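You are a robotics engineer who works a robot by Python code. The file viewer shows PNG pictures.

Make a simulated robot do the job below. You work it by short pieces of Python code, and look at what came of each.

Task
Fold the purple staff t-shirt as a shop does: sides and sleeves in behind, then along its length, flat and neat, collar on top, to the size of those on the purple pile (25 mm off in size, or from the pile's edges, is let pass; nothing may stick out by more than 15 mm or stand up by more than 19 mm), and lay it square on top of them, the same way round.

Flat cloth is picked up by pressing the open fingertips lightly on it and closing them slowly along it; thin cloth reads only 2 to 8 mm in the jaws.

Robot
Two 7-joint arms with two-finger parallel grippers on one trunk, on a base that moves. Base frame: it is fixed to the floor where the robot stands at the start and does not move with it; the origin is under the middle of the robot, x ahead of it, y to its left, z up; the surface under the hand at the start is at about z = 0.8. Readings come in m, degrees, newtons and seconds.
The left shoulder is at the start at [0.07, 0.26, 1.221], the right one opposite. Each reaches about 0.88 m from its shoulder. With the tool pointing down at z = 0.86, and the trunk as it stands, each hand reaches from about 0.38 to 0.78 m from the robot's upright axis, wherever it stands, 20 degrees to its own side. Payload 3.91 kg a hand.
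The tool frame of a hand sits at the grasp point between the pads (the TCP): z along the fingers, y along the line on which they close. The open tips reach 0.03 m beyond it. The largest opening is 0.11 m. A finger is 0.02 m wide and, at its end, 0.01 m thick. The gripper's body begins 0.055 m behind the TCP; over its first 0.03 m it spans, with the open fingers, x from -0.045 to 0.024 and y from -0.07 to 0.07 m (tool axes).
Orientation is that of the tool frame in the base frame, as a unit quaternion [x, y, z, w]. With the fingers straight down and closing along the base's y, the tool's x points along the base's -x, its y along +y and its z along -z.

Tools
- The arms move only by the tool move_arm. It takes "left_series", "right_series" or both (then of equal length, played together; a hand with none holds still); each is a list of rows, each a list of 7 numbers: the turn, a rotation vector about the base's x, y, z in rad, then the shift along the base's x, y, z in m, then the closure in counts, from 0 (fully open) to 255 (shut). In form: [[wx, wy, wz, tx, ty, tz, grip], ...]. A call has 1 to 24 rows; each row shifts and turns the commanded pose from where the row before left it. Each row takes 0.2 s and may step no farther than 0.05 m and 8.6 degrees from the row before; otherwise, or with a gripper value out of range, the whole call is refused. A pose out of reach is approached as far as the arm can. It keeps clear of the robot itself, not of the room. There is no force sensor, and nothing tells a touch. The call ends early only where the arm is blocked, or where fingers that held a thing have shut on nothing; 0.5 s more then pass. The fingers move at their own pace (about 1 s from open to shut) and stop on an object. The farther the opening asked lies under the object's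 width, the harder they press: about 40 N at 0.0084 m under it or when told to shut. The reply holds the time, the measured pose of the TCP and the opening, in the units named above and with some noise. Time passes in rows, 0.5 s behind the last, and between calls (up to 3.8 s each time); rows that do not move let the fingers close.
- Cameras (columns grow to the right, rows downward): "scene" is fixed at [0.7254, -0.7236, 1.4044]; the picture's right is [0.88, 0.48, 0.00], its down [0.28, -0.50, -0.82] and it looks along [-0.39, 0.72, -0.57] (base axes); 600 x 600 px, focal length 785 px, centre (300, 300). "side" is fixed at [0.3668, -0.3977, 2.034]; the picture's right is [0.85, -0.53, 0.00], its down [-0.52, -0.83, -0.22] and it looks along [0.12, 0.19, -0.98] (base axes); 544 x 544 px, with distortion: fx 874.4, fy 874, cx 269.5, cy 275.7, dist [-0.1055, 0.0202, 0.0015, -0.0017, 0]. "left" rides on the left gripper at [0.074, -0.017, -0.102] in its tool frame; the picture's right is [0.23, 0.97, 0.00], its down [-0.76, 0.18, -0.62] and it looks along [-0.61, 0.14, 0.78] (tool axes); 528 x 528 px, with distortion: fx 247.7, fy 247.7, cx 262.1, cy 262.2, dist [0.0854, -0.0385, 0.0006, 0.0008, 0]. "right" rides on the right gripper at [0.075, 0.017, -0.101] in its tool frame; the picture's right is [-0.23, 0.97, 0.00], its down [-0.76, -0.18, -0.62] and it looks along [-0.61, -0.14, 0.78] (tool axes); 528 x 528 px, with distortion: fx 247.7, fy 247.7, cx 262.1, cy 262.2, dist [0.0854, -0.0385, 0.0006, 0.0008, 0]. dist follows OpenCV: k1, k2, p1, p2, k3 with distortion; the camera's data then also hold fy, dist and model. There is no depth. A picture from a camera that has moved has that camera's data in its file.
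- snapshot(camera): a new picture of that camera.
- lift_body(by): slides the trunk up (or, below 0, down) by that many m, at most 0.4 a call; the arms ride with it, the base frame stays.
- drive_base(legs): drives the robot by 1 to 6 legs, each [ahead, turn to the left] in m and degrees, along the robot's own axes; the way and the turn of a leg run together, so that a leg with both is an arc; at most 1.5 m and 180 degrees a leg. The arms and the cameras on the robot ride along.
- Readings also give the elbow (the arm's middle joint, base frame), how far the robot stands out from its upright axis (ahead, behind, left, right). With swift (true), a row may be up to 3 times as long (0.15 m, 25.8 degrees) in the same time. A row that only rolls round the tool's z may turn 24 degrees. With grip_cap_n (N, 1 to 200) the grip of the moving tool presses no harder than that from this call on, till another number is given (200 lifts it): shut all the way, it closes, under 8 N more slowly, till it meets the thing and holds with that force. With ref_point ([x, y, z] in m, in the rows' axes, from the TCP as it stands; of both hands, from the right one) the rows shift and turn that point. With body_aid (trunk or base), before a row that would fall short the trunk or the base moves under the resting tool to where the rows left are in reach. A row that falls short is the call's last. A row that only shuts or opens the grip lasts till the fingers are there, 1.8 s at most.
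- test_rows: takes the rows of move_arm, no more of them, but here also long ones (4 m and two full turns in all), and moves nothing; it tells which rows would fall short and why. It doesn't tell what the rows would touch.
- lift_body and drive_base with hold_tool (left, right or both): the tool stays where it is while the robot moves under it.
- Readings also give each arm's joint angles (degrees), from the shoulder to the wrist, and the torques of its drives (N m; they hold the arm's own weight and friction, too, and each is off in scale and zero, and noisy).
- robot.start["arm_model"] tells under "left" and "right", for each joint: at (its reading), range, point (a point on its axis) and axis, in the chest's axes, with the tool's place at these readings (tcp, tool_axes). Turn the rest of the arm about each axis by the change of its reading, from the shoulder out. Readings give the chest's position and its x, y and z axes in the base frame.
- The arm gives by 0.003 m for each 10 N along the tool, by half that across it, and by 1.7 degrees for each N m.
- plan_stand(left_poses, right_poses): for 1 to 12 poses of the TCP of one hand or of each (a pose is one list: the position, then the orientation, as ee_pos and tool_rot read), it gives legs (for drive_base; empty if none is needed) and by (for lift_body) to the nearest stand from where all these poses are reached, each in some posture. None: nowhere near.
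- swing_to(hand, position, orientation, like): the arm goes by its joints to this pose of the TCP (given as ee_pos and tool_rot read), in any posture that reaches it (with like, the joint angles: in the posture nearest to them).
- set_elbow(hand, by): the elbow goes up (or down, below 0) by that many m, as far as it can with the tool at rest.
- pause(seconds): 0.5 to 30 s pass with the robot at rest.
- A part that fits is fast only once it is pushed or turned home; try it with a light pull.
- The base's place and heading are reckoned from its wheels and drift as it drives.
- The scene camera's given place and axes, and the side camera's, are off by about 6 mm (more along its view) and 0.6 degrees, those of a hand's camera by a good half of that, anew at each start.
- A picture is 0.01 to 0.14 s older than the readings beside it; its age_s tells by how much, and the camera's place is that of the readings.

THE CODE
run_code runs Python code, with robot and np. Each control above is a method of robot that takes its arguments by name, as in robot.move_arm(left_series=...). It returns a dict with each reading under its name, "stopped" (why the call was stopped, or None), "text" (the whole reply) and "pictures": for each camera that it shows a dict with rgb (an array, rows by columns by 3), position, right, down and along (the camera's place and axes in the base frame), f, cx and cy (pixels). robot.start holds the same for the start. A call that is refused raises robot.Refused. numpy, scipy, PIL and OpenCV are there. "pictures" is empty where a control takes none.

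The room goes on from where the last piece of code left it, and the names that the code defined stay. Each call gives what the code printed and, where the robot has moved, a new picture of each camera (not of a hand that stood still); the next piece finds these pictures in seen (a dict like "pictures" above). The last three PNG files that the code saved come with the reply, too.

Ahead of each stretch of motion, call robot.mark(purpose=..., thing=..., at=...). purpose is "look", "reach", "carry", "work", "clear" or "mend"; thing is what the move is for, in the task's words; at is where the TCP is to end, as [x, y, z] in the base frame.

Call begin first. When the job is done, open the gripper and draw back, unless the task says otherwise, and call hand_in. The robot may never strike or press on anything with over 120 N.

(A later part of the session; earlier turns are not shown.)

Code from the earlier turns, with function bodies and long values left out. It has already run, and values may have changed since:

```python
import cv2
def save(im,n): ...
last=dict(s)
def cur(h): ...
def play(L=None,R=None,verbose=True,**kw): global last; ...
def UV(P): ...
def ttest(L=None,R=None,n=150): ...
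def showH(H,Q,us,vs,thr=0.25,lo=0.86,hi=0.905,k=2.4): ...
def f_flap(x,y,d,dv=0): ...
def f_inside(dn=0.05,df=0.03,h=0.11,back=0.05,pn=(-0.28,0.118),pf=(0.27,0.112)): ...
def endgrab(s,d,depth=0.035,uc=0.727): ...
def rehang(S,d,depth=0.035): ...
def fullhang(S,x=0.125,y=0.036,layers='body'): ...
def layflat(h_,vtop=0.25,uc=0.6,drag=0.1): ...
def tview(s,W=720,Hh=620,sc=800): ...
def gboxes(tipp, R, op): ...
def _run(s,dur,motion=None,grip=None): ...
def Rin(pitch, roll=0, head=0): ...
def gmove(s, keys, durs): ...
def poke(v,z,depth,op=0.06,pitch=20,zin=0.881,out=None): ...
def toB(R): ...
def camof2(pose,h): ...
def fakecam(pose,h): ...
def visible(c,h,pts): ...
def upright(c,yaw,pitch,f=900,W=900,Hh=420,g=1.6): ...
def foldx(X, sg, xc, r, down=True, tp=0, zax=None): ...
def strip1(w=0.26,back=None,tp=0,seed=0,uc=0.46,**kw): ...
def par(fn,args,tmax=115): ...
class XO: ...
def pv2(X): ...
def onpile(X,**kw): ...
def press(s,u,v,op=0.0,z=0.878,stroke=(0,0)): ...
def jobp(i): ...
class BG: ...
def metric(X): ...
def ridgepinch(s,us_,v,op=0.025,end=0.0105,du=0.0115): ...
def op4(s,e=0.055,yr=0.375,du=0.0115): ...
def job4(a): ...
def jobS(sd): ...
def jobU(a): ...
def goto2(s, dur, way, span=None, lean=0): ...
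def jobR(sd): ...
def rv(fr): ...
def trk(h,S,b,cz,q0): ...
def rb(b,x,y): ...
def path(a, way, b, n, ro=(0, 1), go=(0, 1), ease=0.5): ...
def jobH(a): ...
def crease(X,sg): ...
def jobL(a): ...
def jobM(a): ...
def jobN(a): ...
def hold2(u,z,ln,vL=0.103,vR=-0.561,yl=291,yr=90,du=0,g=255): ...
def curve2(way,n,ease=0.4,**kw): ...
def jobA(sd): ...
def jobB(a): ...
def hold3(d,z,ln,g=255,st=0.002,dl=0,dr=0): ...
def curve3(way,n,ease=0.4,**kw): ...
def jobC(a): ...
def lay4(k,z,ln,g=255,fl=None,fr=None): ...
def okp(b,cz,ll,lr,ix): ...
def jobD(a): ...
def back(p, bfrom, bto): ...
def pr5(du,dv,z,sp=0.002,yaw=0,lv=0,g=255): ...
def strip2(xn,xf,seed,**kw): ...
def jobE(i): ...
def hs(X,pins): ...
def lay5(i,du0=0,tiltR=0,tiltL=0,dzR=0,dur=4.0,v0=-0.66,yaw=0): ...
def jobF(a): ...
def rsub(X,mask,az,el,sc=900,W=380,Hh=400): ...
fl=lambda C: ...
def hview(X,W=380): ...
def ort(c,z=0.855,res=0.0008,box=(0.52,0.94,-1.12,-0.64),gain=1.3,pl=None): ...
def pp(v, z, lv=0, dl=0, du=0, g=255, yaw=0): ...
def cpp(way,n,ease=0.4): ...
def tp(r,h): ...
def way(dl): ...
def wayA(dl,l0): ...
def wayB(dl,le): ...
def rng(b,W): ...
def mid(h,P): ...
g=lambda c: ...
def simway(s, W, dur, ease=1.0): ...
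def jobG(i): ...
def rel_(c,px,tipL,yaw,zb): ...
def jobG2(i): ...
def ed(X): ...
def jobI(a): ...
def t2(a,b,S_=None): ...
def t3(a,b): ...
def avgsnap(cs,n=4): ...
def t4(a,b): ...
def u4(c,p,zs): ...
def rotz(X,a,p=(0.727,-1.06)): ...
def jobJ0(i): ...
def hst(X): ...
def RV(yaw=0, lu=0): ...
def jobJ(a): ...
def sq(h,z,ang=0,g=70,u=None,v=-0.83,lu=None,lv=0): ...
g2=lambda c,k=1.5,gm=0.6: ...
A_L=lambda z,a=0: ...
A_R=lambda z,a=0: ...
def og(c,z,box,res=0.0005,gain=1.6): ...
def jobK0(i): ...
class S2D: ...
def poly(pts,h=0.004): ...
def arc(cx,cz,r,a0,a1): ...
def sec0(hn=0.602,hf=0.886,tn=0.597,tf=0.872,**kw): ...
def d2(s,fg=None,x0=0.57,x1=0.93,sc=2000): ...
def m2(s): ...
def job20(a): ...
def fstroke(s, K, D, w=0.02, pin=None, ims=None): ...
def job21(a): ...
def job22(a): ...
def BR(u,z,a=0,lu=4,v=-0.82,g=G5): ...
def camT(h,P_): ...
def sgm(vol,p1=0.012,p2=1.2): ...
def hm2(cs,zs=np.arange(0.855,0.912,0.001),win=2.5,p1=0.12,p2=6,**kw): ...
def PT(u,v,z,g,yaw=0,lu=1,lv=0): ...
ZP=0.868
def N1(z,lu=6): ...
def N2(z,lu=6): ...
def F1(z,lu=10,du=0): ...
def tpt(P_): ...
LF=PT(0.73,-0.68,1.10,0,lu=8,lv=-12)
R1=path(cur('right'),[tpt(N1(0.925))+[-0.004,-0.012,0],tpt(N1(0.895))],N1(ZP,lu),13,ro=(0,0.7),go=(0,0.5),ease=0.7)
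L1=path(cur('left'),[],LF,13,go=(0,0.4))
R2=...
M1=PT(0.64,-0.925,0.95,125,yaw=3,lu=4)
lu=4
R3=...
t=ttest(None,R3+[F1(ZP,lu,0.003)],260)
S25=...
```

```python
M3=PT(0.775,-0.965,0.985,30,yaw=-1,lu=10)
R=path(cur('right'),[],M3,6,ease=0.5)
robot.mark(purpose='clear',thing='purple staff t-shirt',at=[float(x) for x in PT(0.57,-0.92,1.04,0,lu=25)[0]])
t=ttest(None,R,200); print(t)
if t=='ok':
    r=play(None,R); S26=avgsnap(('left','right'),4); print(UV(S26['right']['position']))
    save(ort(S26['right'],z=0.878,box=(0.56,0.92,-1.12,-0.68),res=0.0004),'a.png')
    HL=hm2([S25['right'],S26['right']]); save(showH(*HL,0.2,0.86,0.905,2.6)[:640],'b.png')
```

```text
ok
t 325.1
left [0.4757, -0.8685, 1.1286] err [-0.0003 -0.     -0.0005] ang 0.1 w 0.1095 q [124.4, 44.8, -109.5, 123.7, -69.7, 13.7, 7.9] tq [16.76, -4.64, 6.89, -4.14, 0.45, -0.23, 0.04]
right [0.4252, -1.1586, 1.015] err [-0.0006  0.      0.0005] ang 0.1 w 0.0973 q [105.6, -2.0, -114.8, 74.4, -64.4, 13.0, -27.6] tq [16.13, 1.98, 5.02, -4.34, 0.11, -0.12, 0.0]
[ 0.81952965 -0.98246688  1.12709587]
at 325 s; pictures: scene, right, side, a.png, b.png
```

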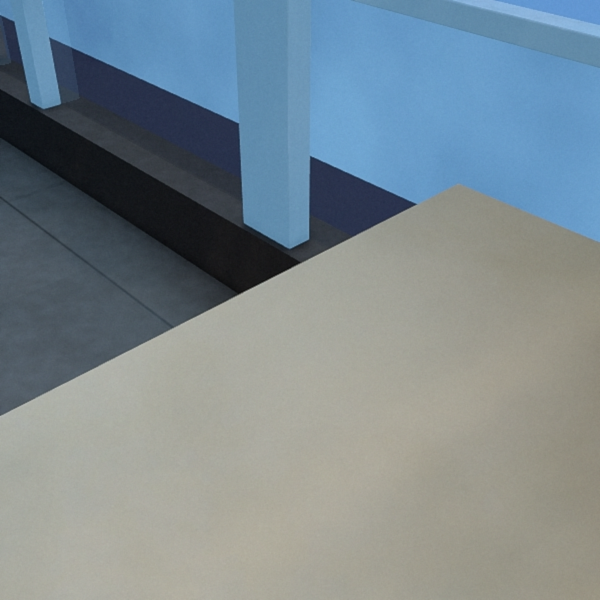

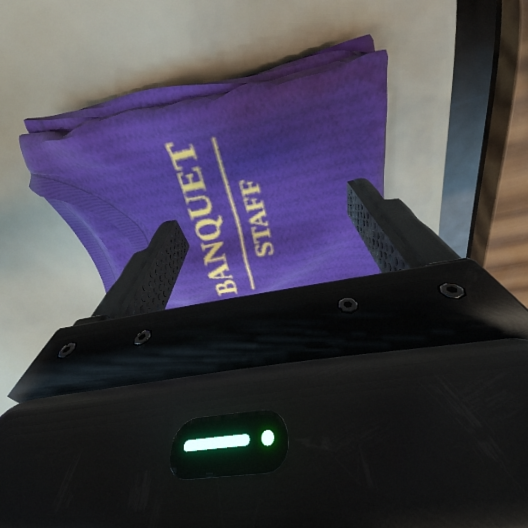

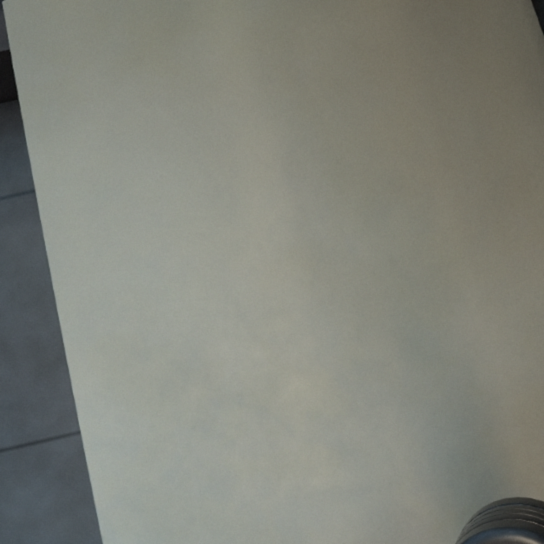

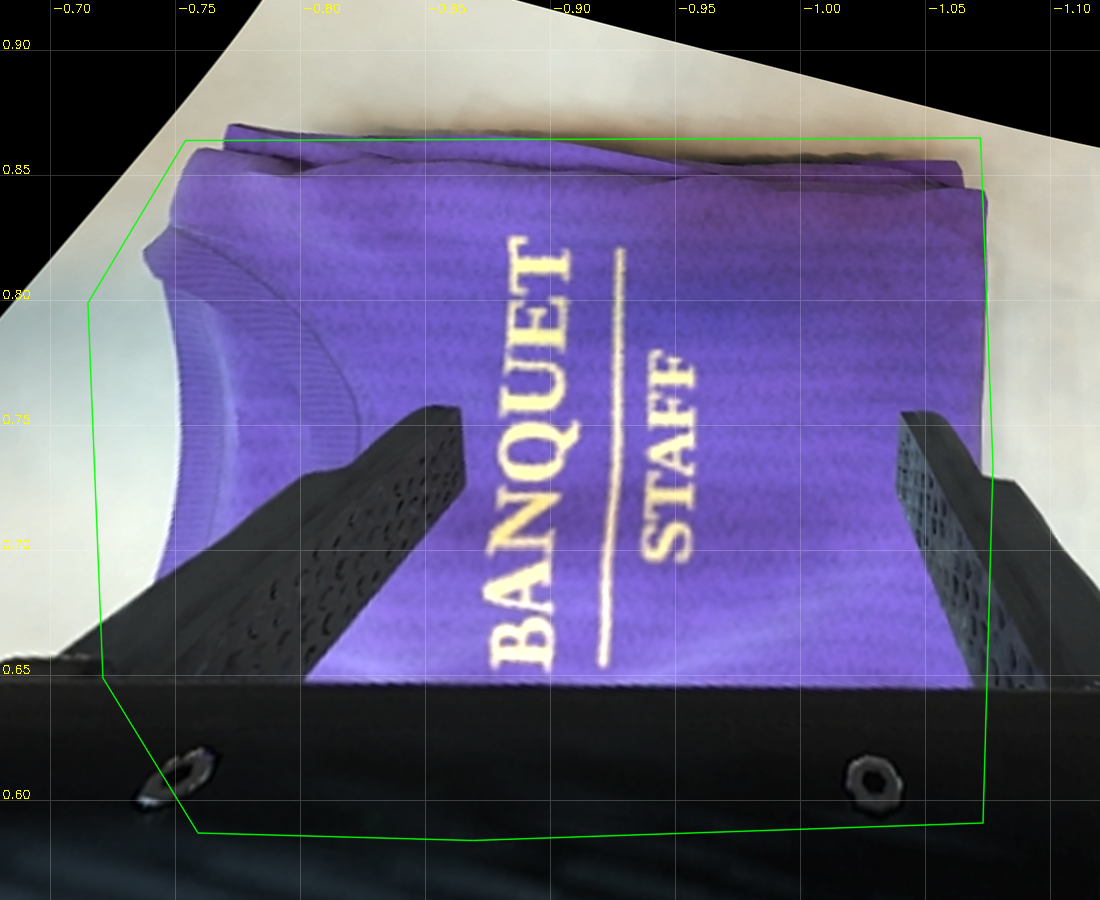

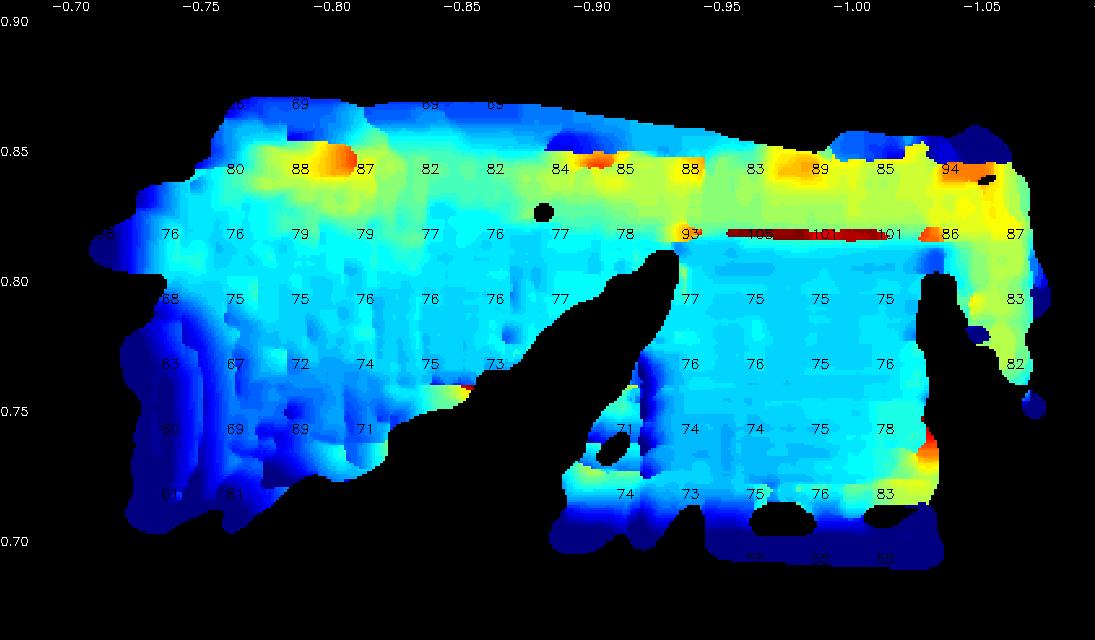

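```python
M4=PT(0.675,-0.93,0.985,0,yaw=0,lu=12); M5=PT(0.59,-0.915,1.0,0,yaw=0,lu=22)
Ra=path(cur('right'),[],M4,6,ease=0.4); Rb=path(M4,[],M5,6,ease=0.4)
t=ttest(None,Ra+Rb,200); print(t)
if t=='ok':
    r=play(None,Ra); S27=avgsnap(('left','right'),4)
    r=play(None,Rb); S28=avgsnap(('left','right'),4); print(UV(S27['right']['position']),UV(S28['right']['position']))
    save(ort(S28['right'],z=0.875,box=(0.54,0.88,-1.12,-0.68),res=0.0004),'a.png')
    HR=hm2([S27['right'],S28['right']]); save(showH(*HR,0.2,0.86,0.905,2.6)[200:],'b.png')
    HA=hm2([S25['right'],S26['right'],S27['right'],S28['right']]); save(showH(*HA,0.15,0.86,0.905,2.6),'c.png')
```

```text
ok
t 326.7
left [0.4757, -0.8683, 1.1286] err [-0.0003  0.0002 -0.0005] ang 0.1 w 0.1095 q [124.4, 44.8, -109.5, 123.7, -69.7, 13.7, 7.9] tq [17.19, -4.99, 7.01, -3.96, 0.44, -0.31, 0.02]
right [0.341, -1.0934, 1.0147] err [-0.      0.0001  0.0004] ang 0.1 w 0.11 q [106.8, 2.2, -108.0, 102.9, -68.0, 0.7, -6.5] tq [14.46, 1.22, 5.56, -2.54, 0.07, -0.22, 0.07]
t 328.4
left [0.4755, -0.8687, 1.1288] err [-0.0005 -0.0002 -0.0003] ang 0.3 w 0.1095 q [124.4, 44.8, -109.5, 123.7, -69.7, 13.7, 7.9] tq [16.36, -4.57, 7.19, -3.96, 0.39, -0.32, 0.08]
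right [0.26, -1.0514, 1.0286] err [-0.0004 -0.0005  0.0008] ang 0.2 w 0.11 q [114.1, -1.6, -109.1, 129.8, -68.0, -13.7, 22.8] tq [12.16, 3.52, 4.99, -2.31, -0.18, -0.36, 0.03]
[ 0.71530769 -0.94618418  1.12841803] [ 0.60485927 -0.93206638  1.1488684 ]
at 328 s; pictures: scene, right, side, a.png, b.png, c.png
```

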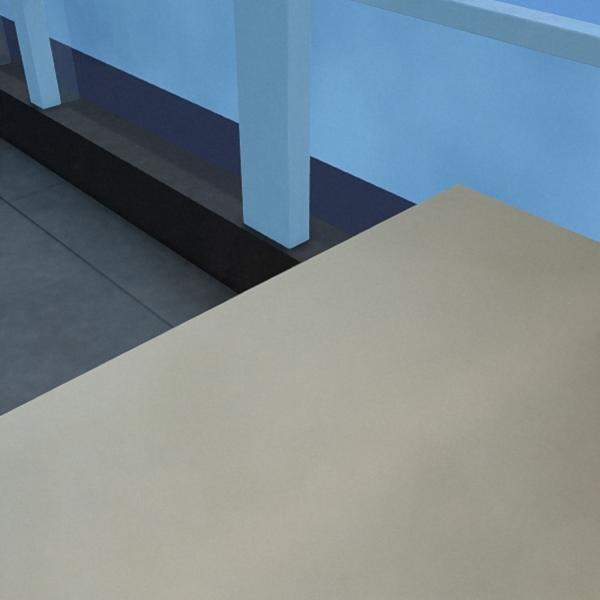

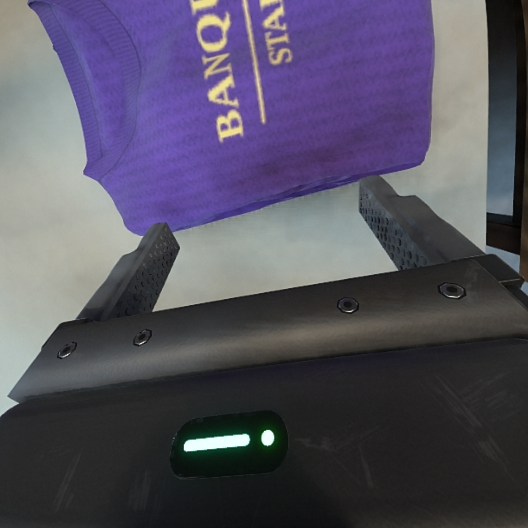

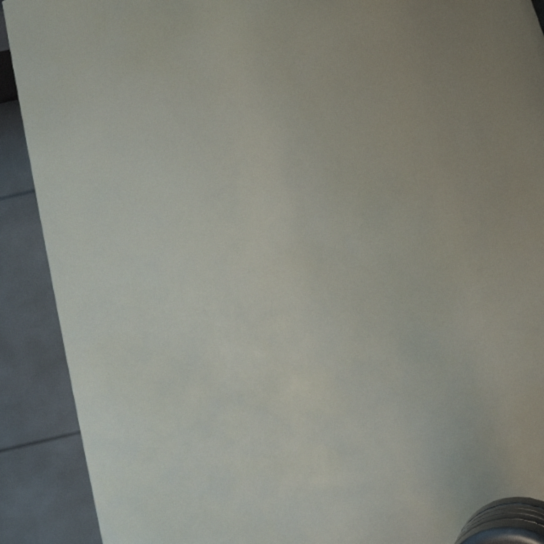

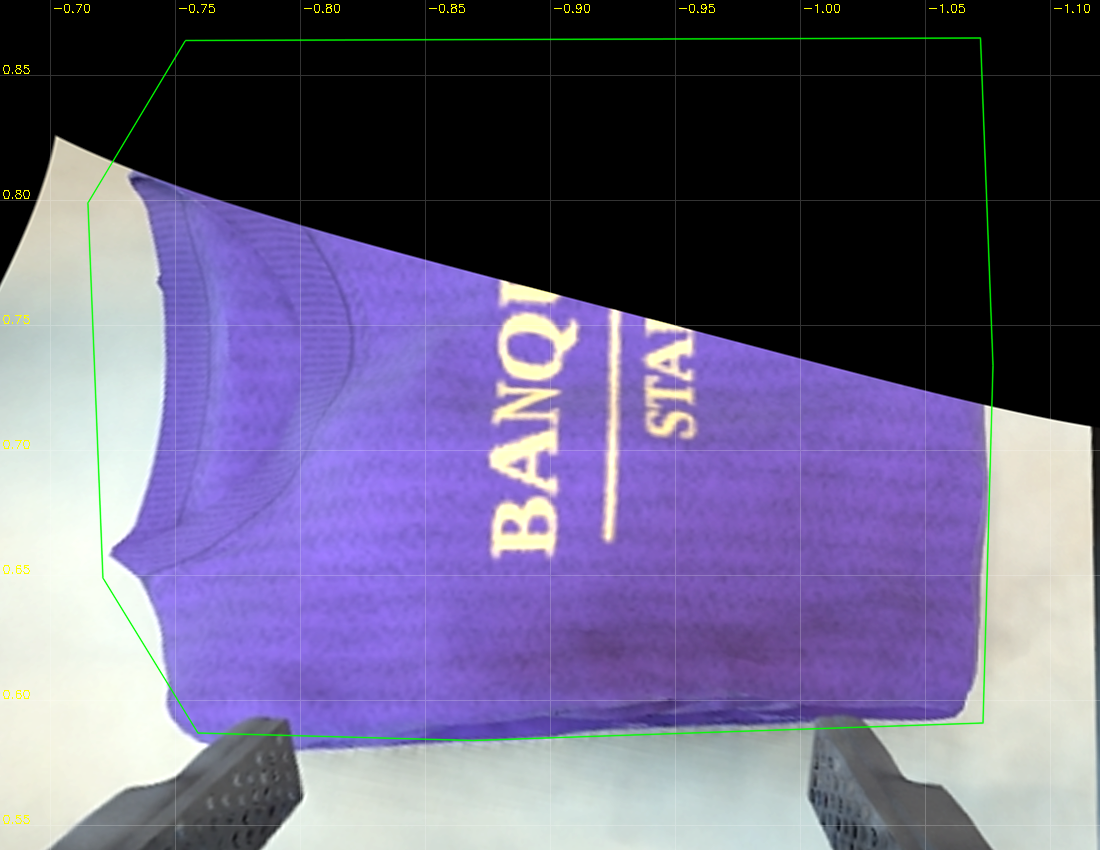

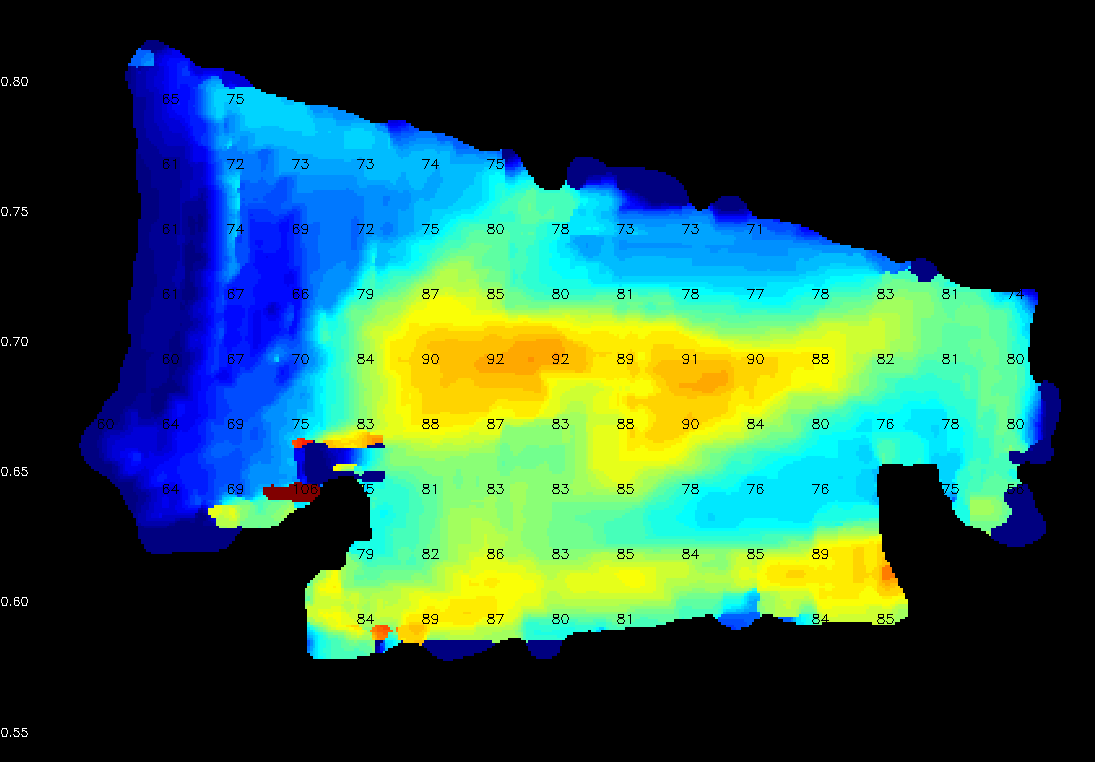

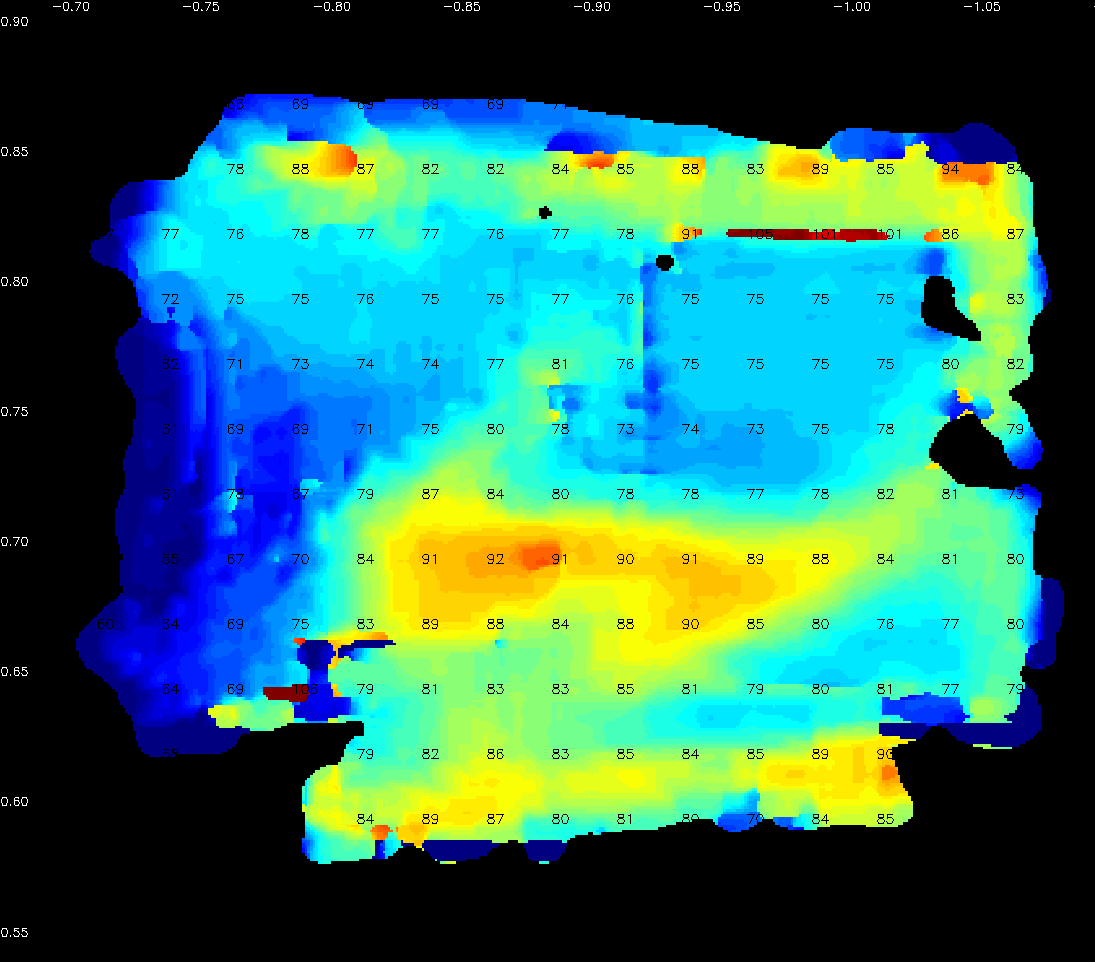

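```python
def H1(z): return PT(0.694,-0.899,z,116,yaw=-5,lu=3)
def N3(z): return PT(0.611,-1.008,z,122,yaw=1,lu=3)
R1=path(cur('right'),[tpt(H1(0.93))+[-0.012,-0.002,0],tpt(H1(0.90))],H1(0.872),13,ro=(0,0.7),go=(0,0.55),ease=0.8)+[H1(0.872)]*2
R2=path(H1(0.872),[tpt(H1(0.90)),[0.668,-0.935,0.92],[0.63,-0.985,0.917],tpt(N3(0.895))],N3(0.868),14,ro=(0.2,0.8),go=(0.25,0.7),ease=0.8)+[N3(0.868)]*2
M6=PT(0.655,-0.94,0.975,116,yaw=0,lu=6)
R3=path(N3(0.868),[tpt(N3(0.90))],M6,9,ro=(0.3,1),go=(0.4,1),ease=0.6)
t=ttest(None,R1+R2+R3,260); print(t)
if t=='ok':
    robot.mark(purpose='work',thing='purple staff t-shirt',at=[float(x) for x in R1[-1][0]])
    r=play(None,R1); print(tp(r,'right'))
    if not r['stopped']:
        robot.mark(purpose='work',thing='purple staff t-shirt',at=[float(x) for x in R2[-1][0]])
        r=play(None,R2); print(tp(r,'right'))
    if not r['stopped']:
        robot.mark(purpose='clear',thing='purple staff t-shirt',at=[float(x) for x in PT(0.56,-0.92,1.04,0,lu=22)[0]])
        r=play(None,R3); S29=avgsnap(('left','right'),4); print(UV(S29['right']['position']))
```

```text
ok
t 331.5
left [0.4752, -0.8682, 1.1289] err [-0.0008  0.0003 -0.0002] ang 0.2 w 0.1095 q [124.4, 44.8, -109.5, 123.7, -69.7, 13.6, 7.9] tq [16.37, -4.1, 6.75, -4.03, 0.41, -0.27, 0.04]
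right [0.3728, -1.0713, 0.9037] err [-0.0005  0.0003  0.0017] ang 0.3 w 0.0583 q [95.7, -8.0, -118.1, 81.1, -61.0, 7.0, -11.6] tq [14.26, 1.26, 4.68, -1.52, -0.05, -0.17, 0.17]
[ 0.694 -0.899  0.874]
t 334.8
left [0.4753, -0.8683, 1.1289] err [-0.0007  0.0002 -0.0002] ang 0.2 w 0.1095 q [124.4, 44.8, -109.5, 123.7, -69.8, 13.7, 7.9] tq [16.42, -4.53, 6.61, -4.03, 0.53, -0.34, 0.0]
right [0.2599, -1.1483, 0.8995] err [-0.0002  0.0005  0.0015] ang 0.2 w 0.0553 q [98.0, 10.4, -121.0, 108.0, -59.0, -4.1, -12.7] tq [14.32, -0.03, 4.8, -0.01, -0.05, -0.19, 0.09]
[ 0.611 -1.008  0.87 ]
t 337.3
left [0.4753, -0.8688, 1.1289] err [-0.0007 -0.0003 -0.0002] ang 0.3 w 0.1095 q [124.4, 44.8, -109.5, 123.7, -69.7, 13.6, 7.9] tq [16.84, -3.95, 6.75, -4.34, 0.39, -0.27, 0.1]
right [0.3212, -1.0978, 1.0054] err [-0.0006 -0.0001  0.0006] ang 0.3 w 0.0583 q [108.6, 2.5, -112.5, 103.3, -63.8, 7.4, -6.9] tq [14.02, 2.18, 5.33, -2.34, 0.07, -0.2, 0.04]
[ 0.70961301 -0.95672555  1.1136483 ]
at 337 s; pictures: scene, right, side
```

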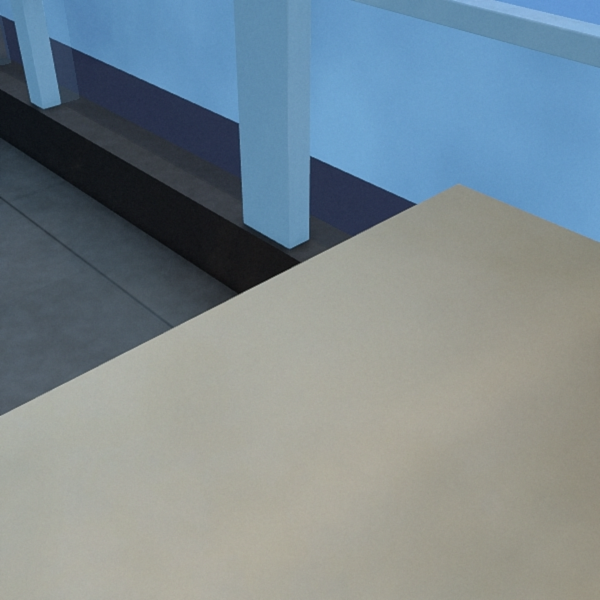

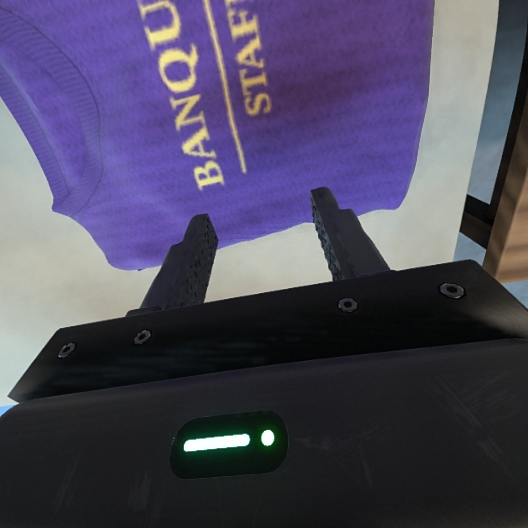

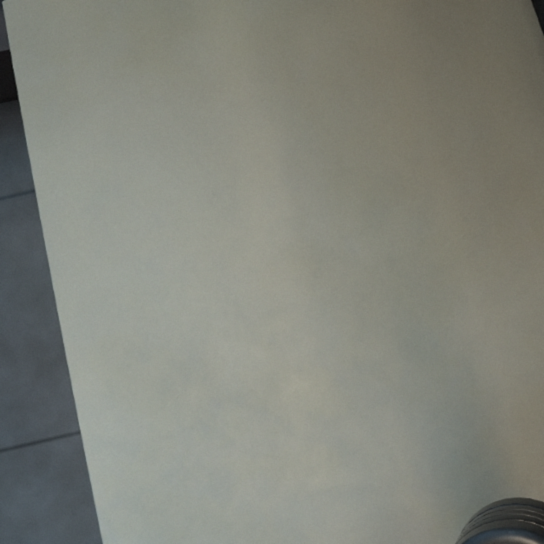

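```python
M7=PT(0.57,-0.92,1.02,0,yaw=0,lu=22)
R=path(cur('right'),[],M7,7,ease=0.5,go=(0,0.8))
t=ttest(None,R,200); print(t)
if t=='ok':
    r=play(None,R); S30=avgsnap(('left','right'),4); print(UV(S30['right']['position']))
    save(np.hstack([ort(S30[h],z=0.875,box=(0.54,0.92,-1.12,-0.68),res=0.0006) for h in ('left','right')]),'a.png')
    HR=hm2([S29['right'],S30['right']]); save(showH(*HR,0.2,0.86,0.905,2.6)[200:],'b.png')
    save(cv2.resize(g2(S30['left'],1.3,0.75)[10:290,200:520],None,fx=3.6,fy=3.6,interpolation=cv2.INTER_CUBIC),'c.png')
```

```text
ok
t 339.1
left [0.4755, -0.8685, 1.1287] err [-0.0005 -0.     -0.0004] ang 0.3 w 0.1095 q [124.3, 44.8, -109.5, 123.7, -69.7, 13.6, 7.9] tq [17.46, -4.61, 7.17, -3.72, 0.49, -0.28, 0.05]
right [0.2398, -1.0493, 1.0483] err [0.     0.     0.0005] ang 0.2 w 0.1097 q [117.8, -1.3, -107.3, 134.8, -68.1, -11.7, 27.4] tq [11.93, 2.87, 4.57, -1.61, -0.3, -0.34, 0.13]
[ 0.58499731 -0.93636298  1.16835983]
at 339 s; pictures: scene, right, side, a.png, b.png, c.png
```

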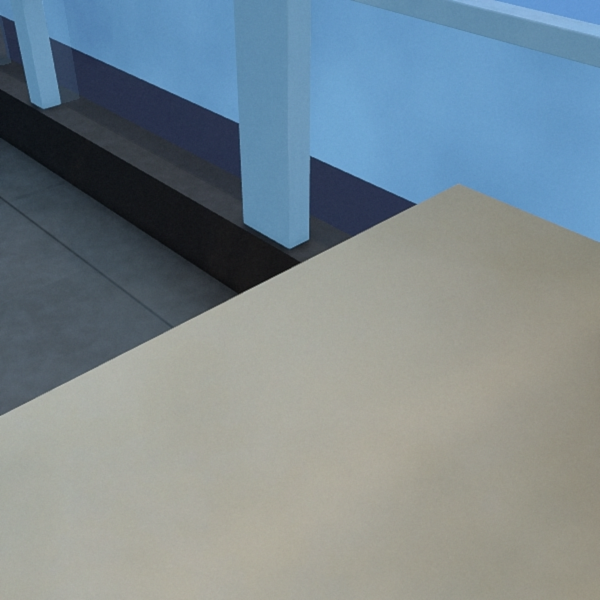

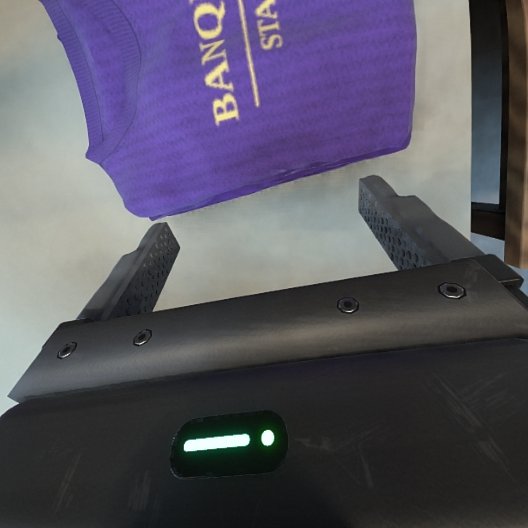

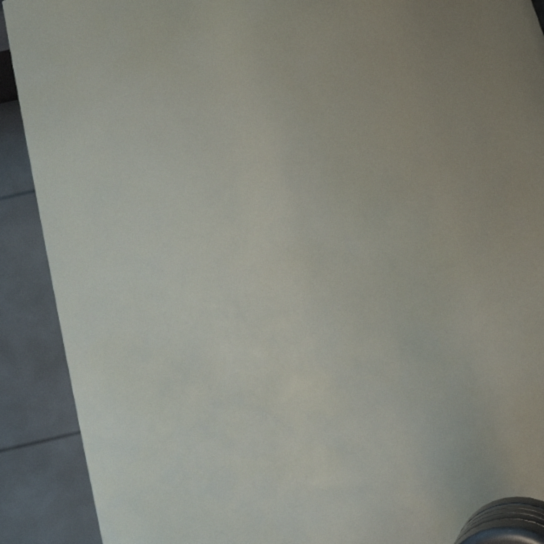

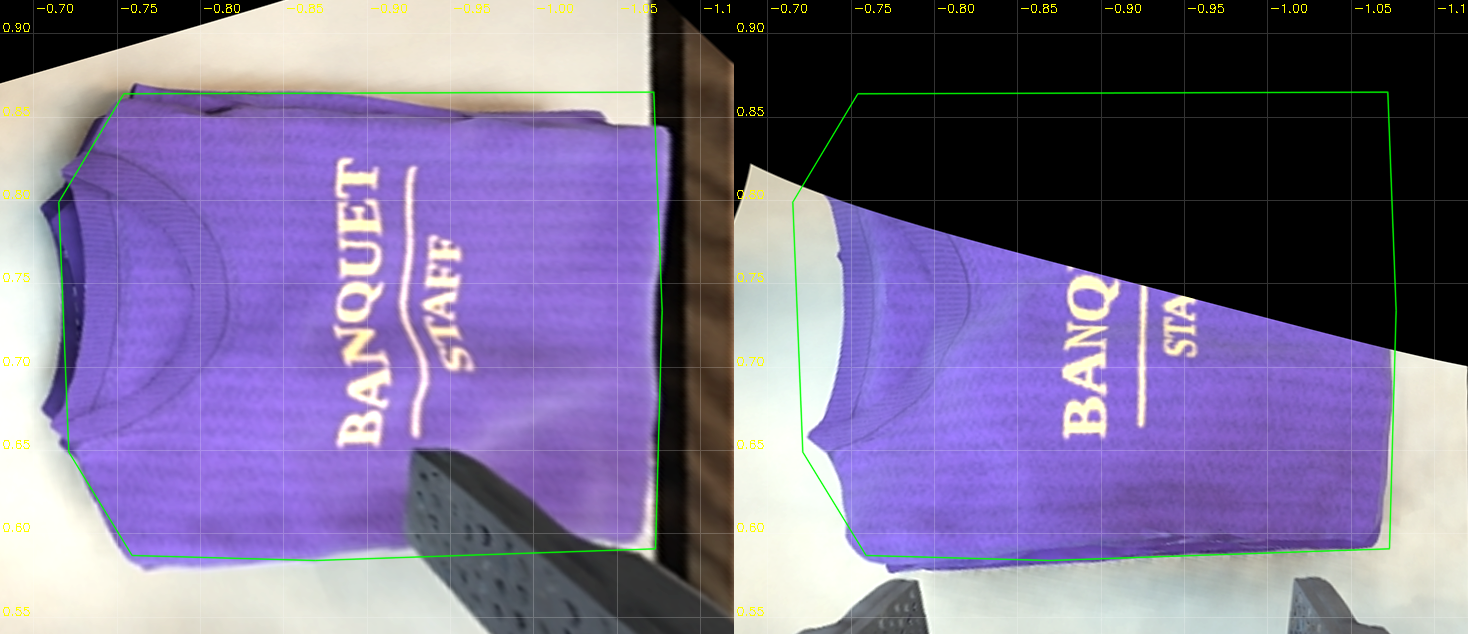

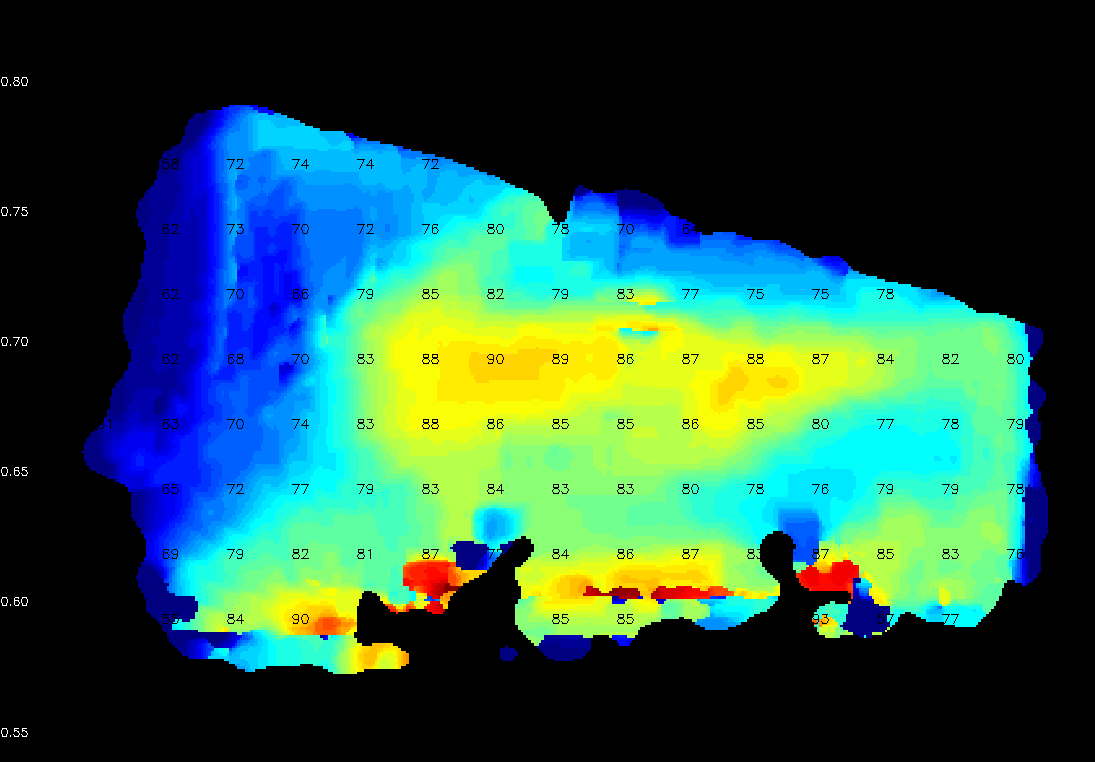

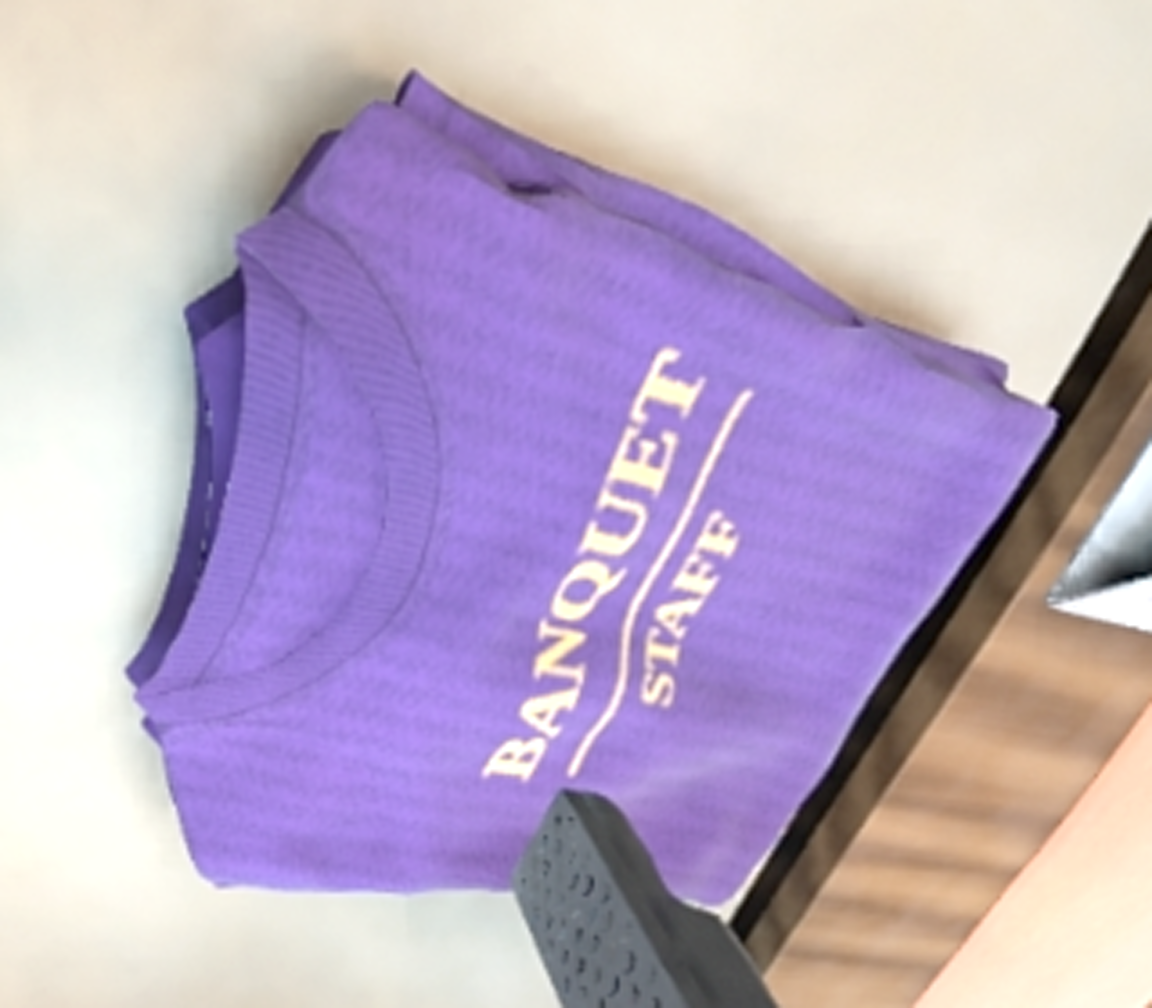

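Request:
hand_in()

```text
Handed in.
```

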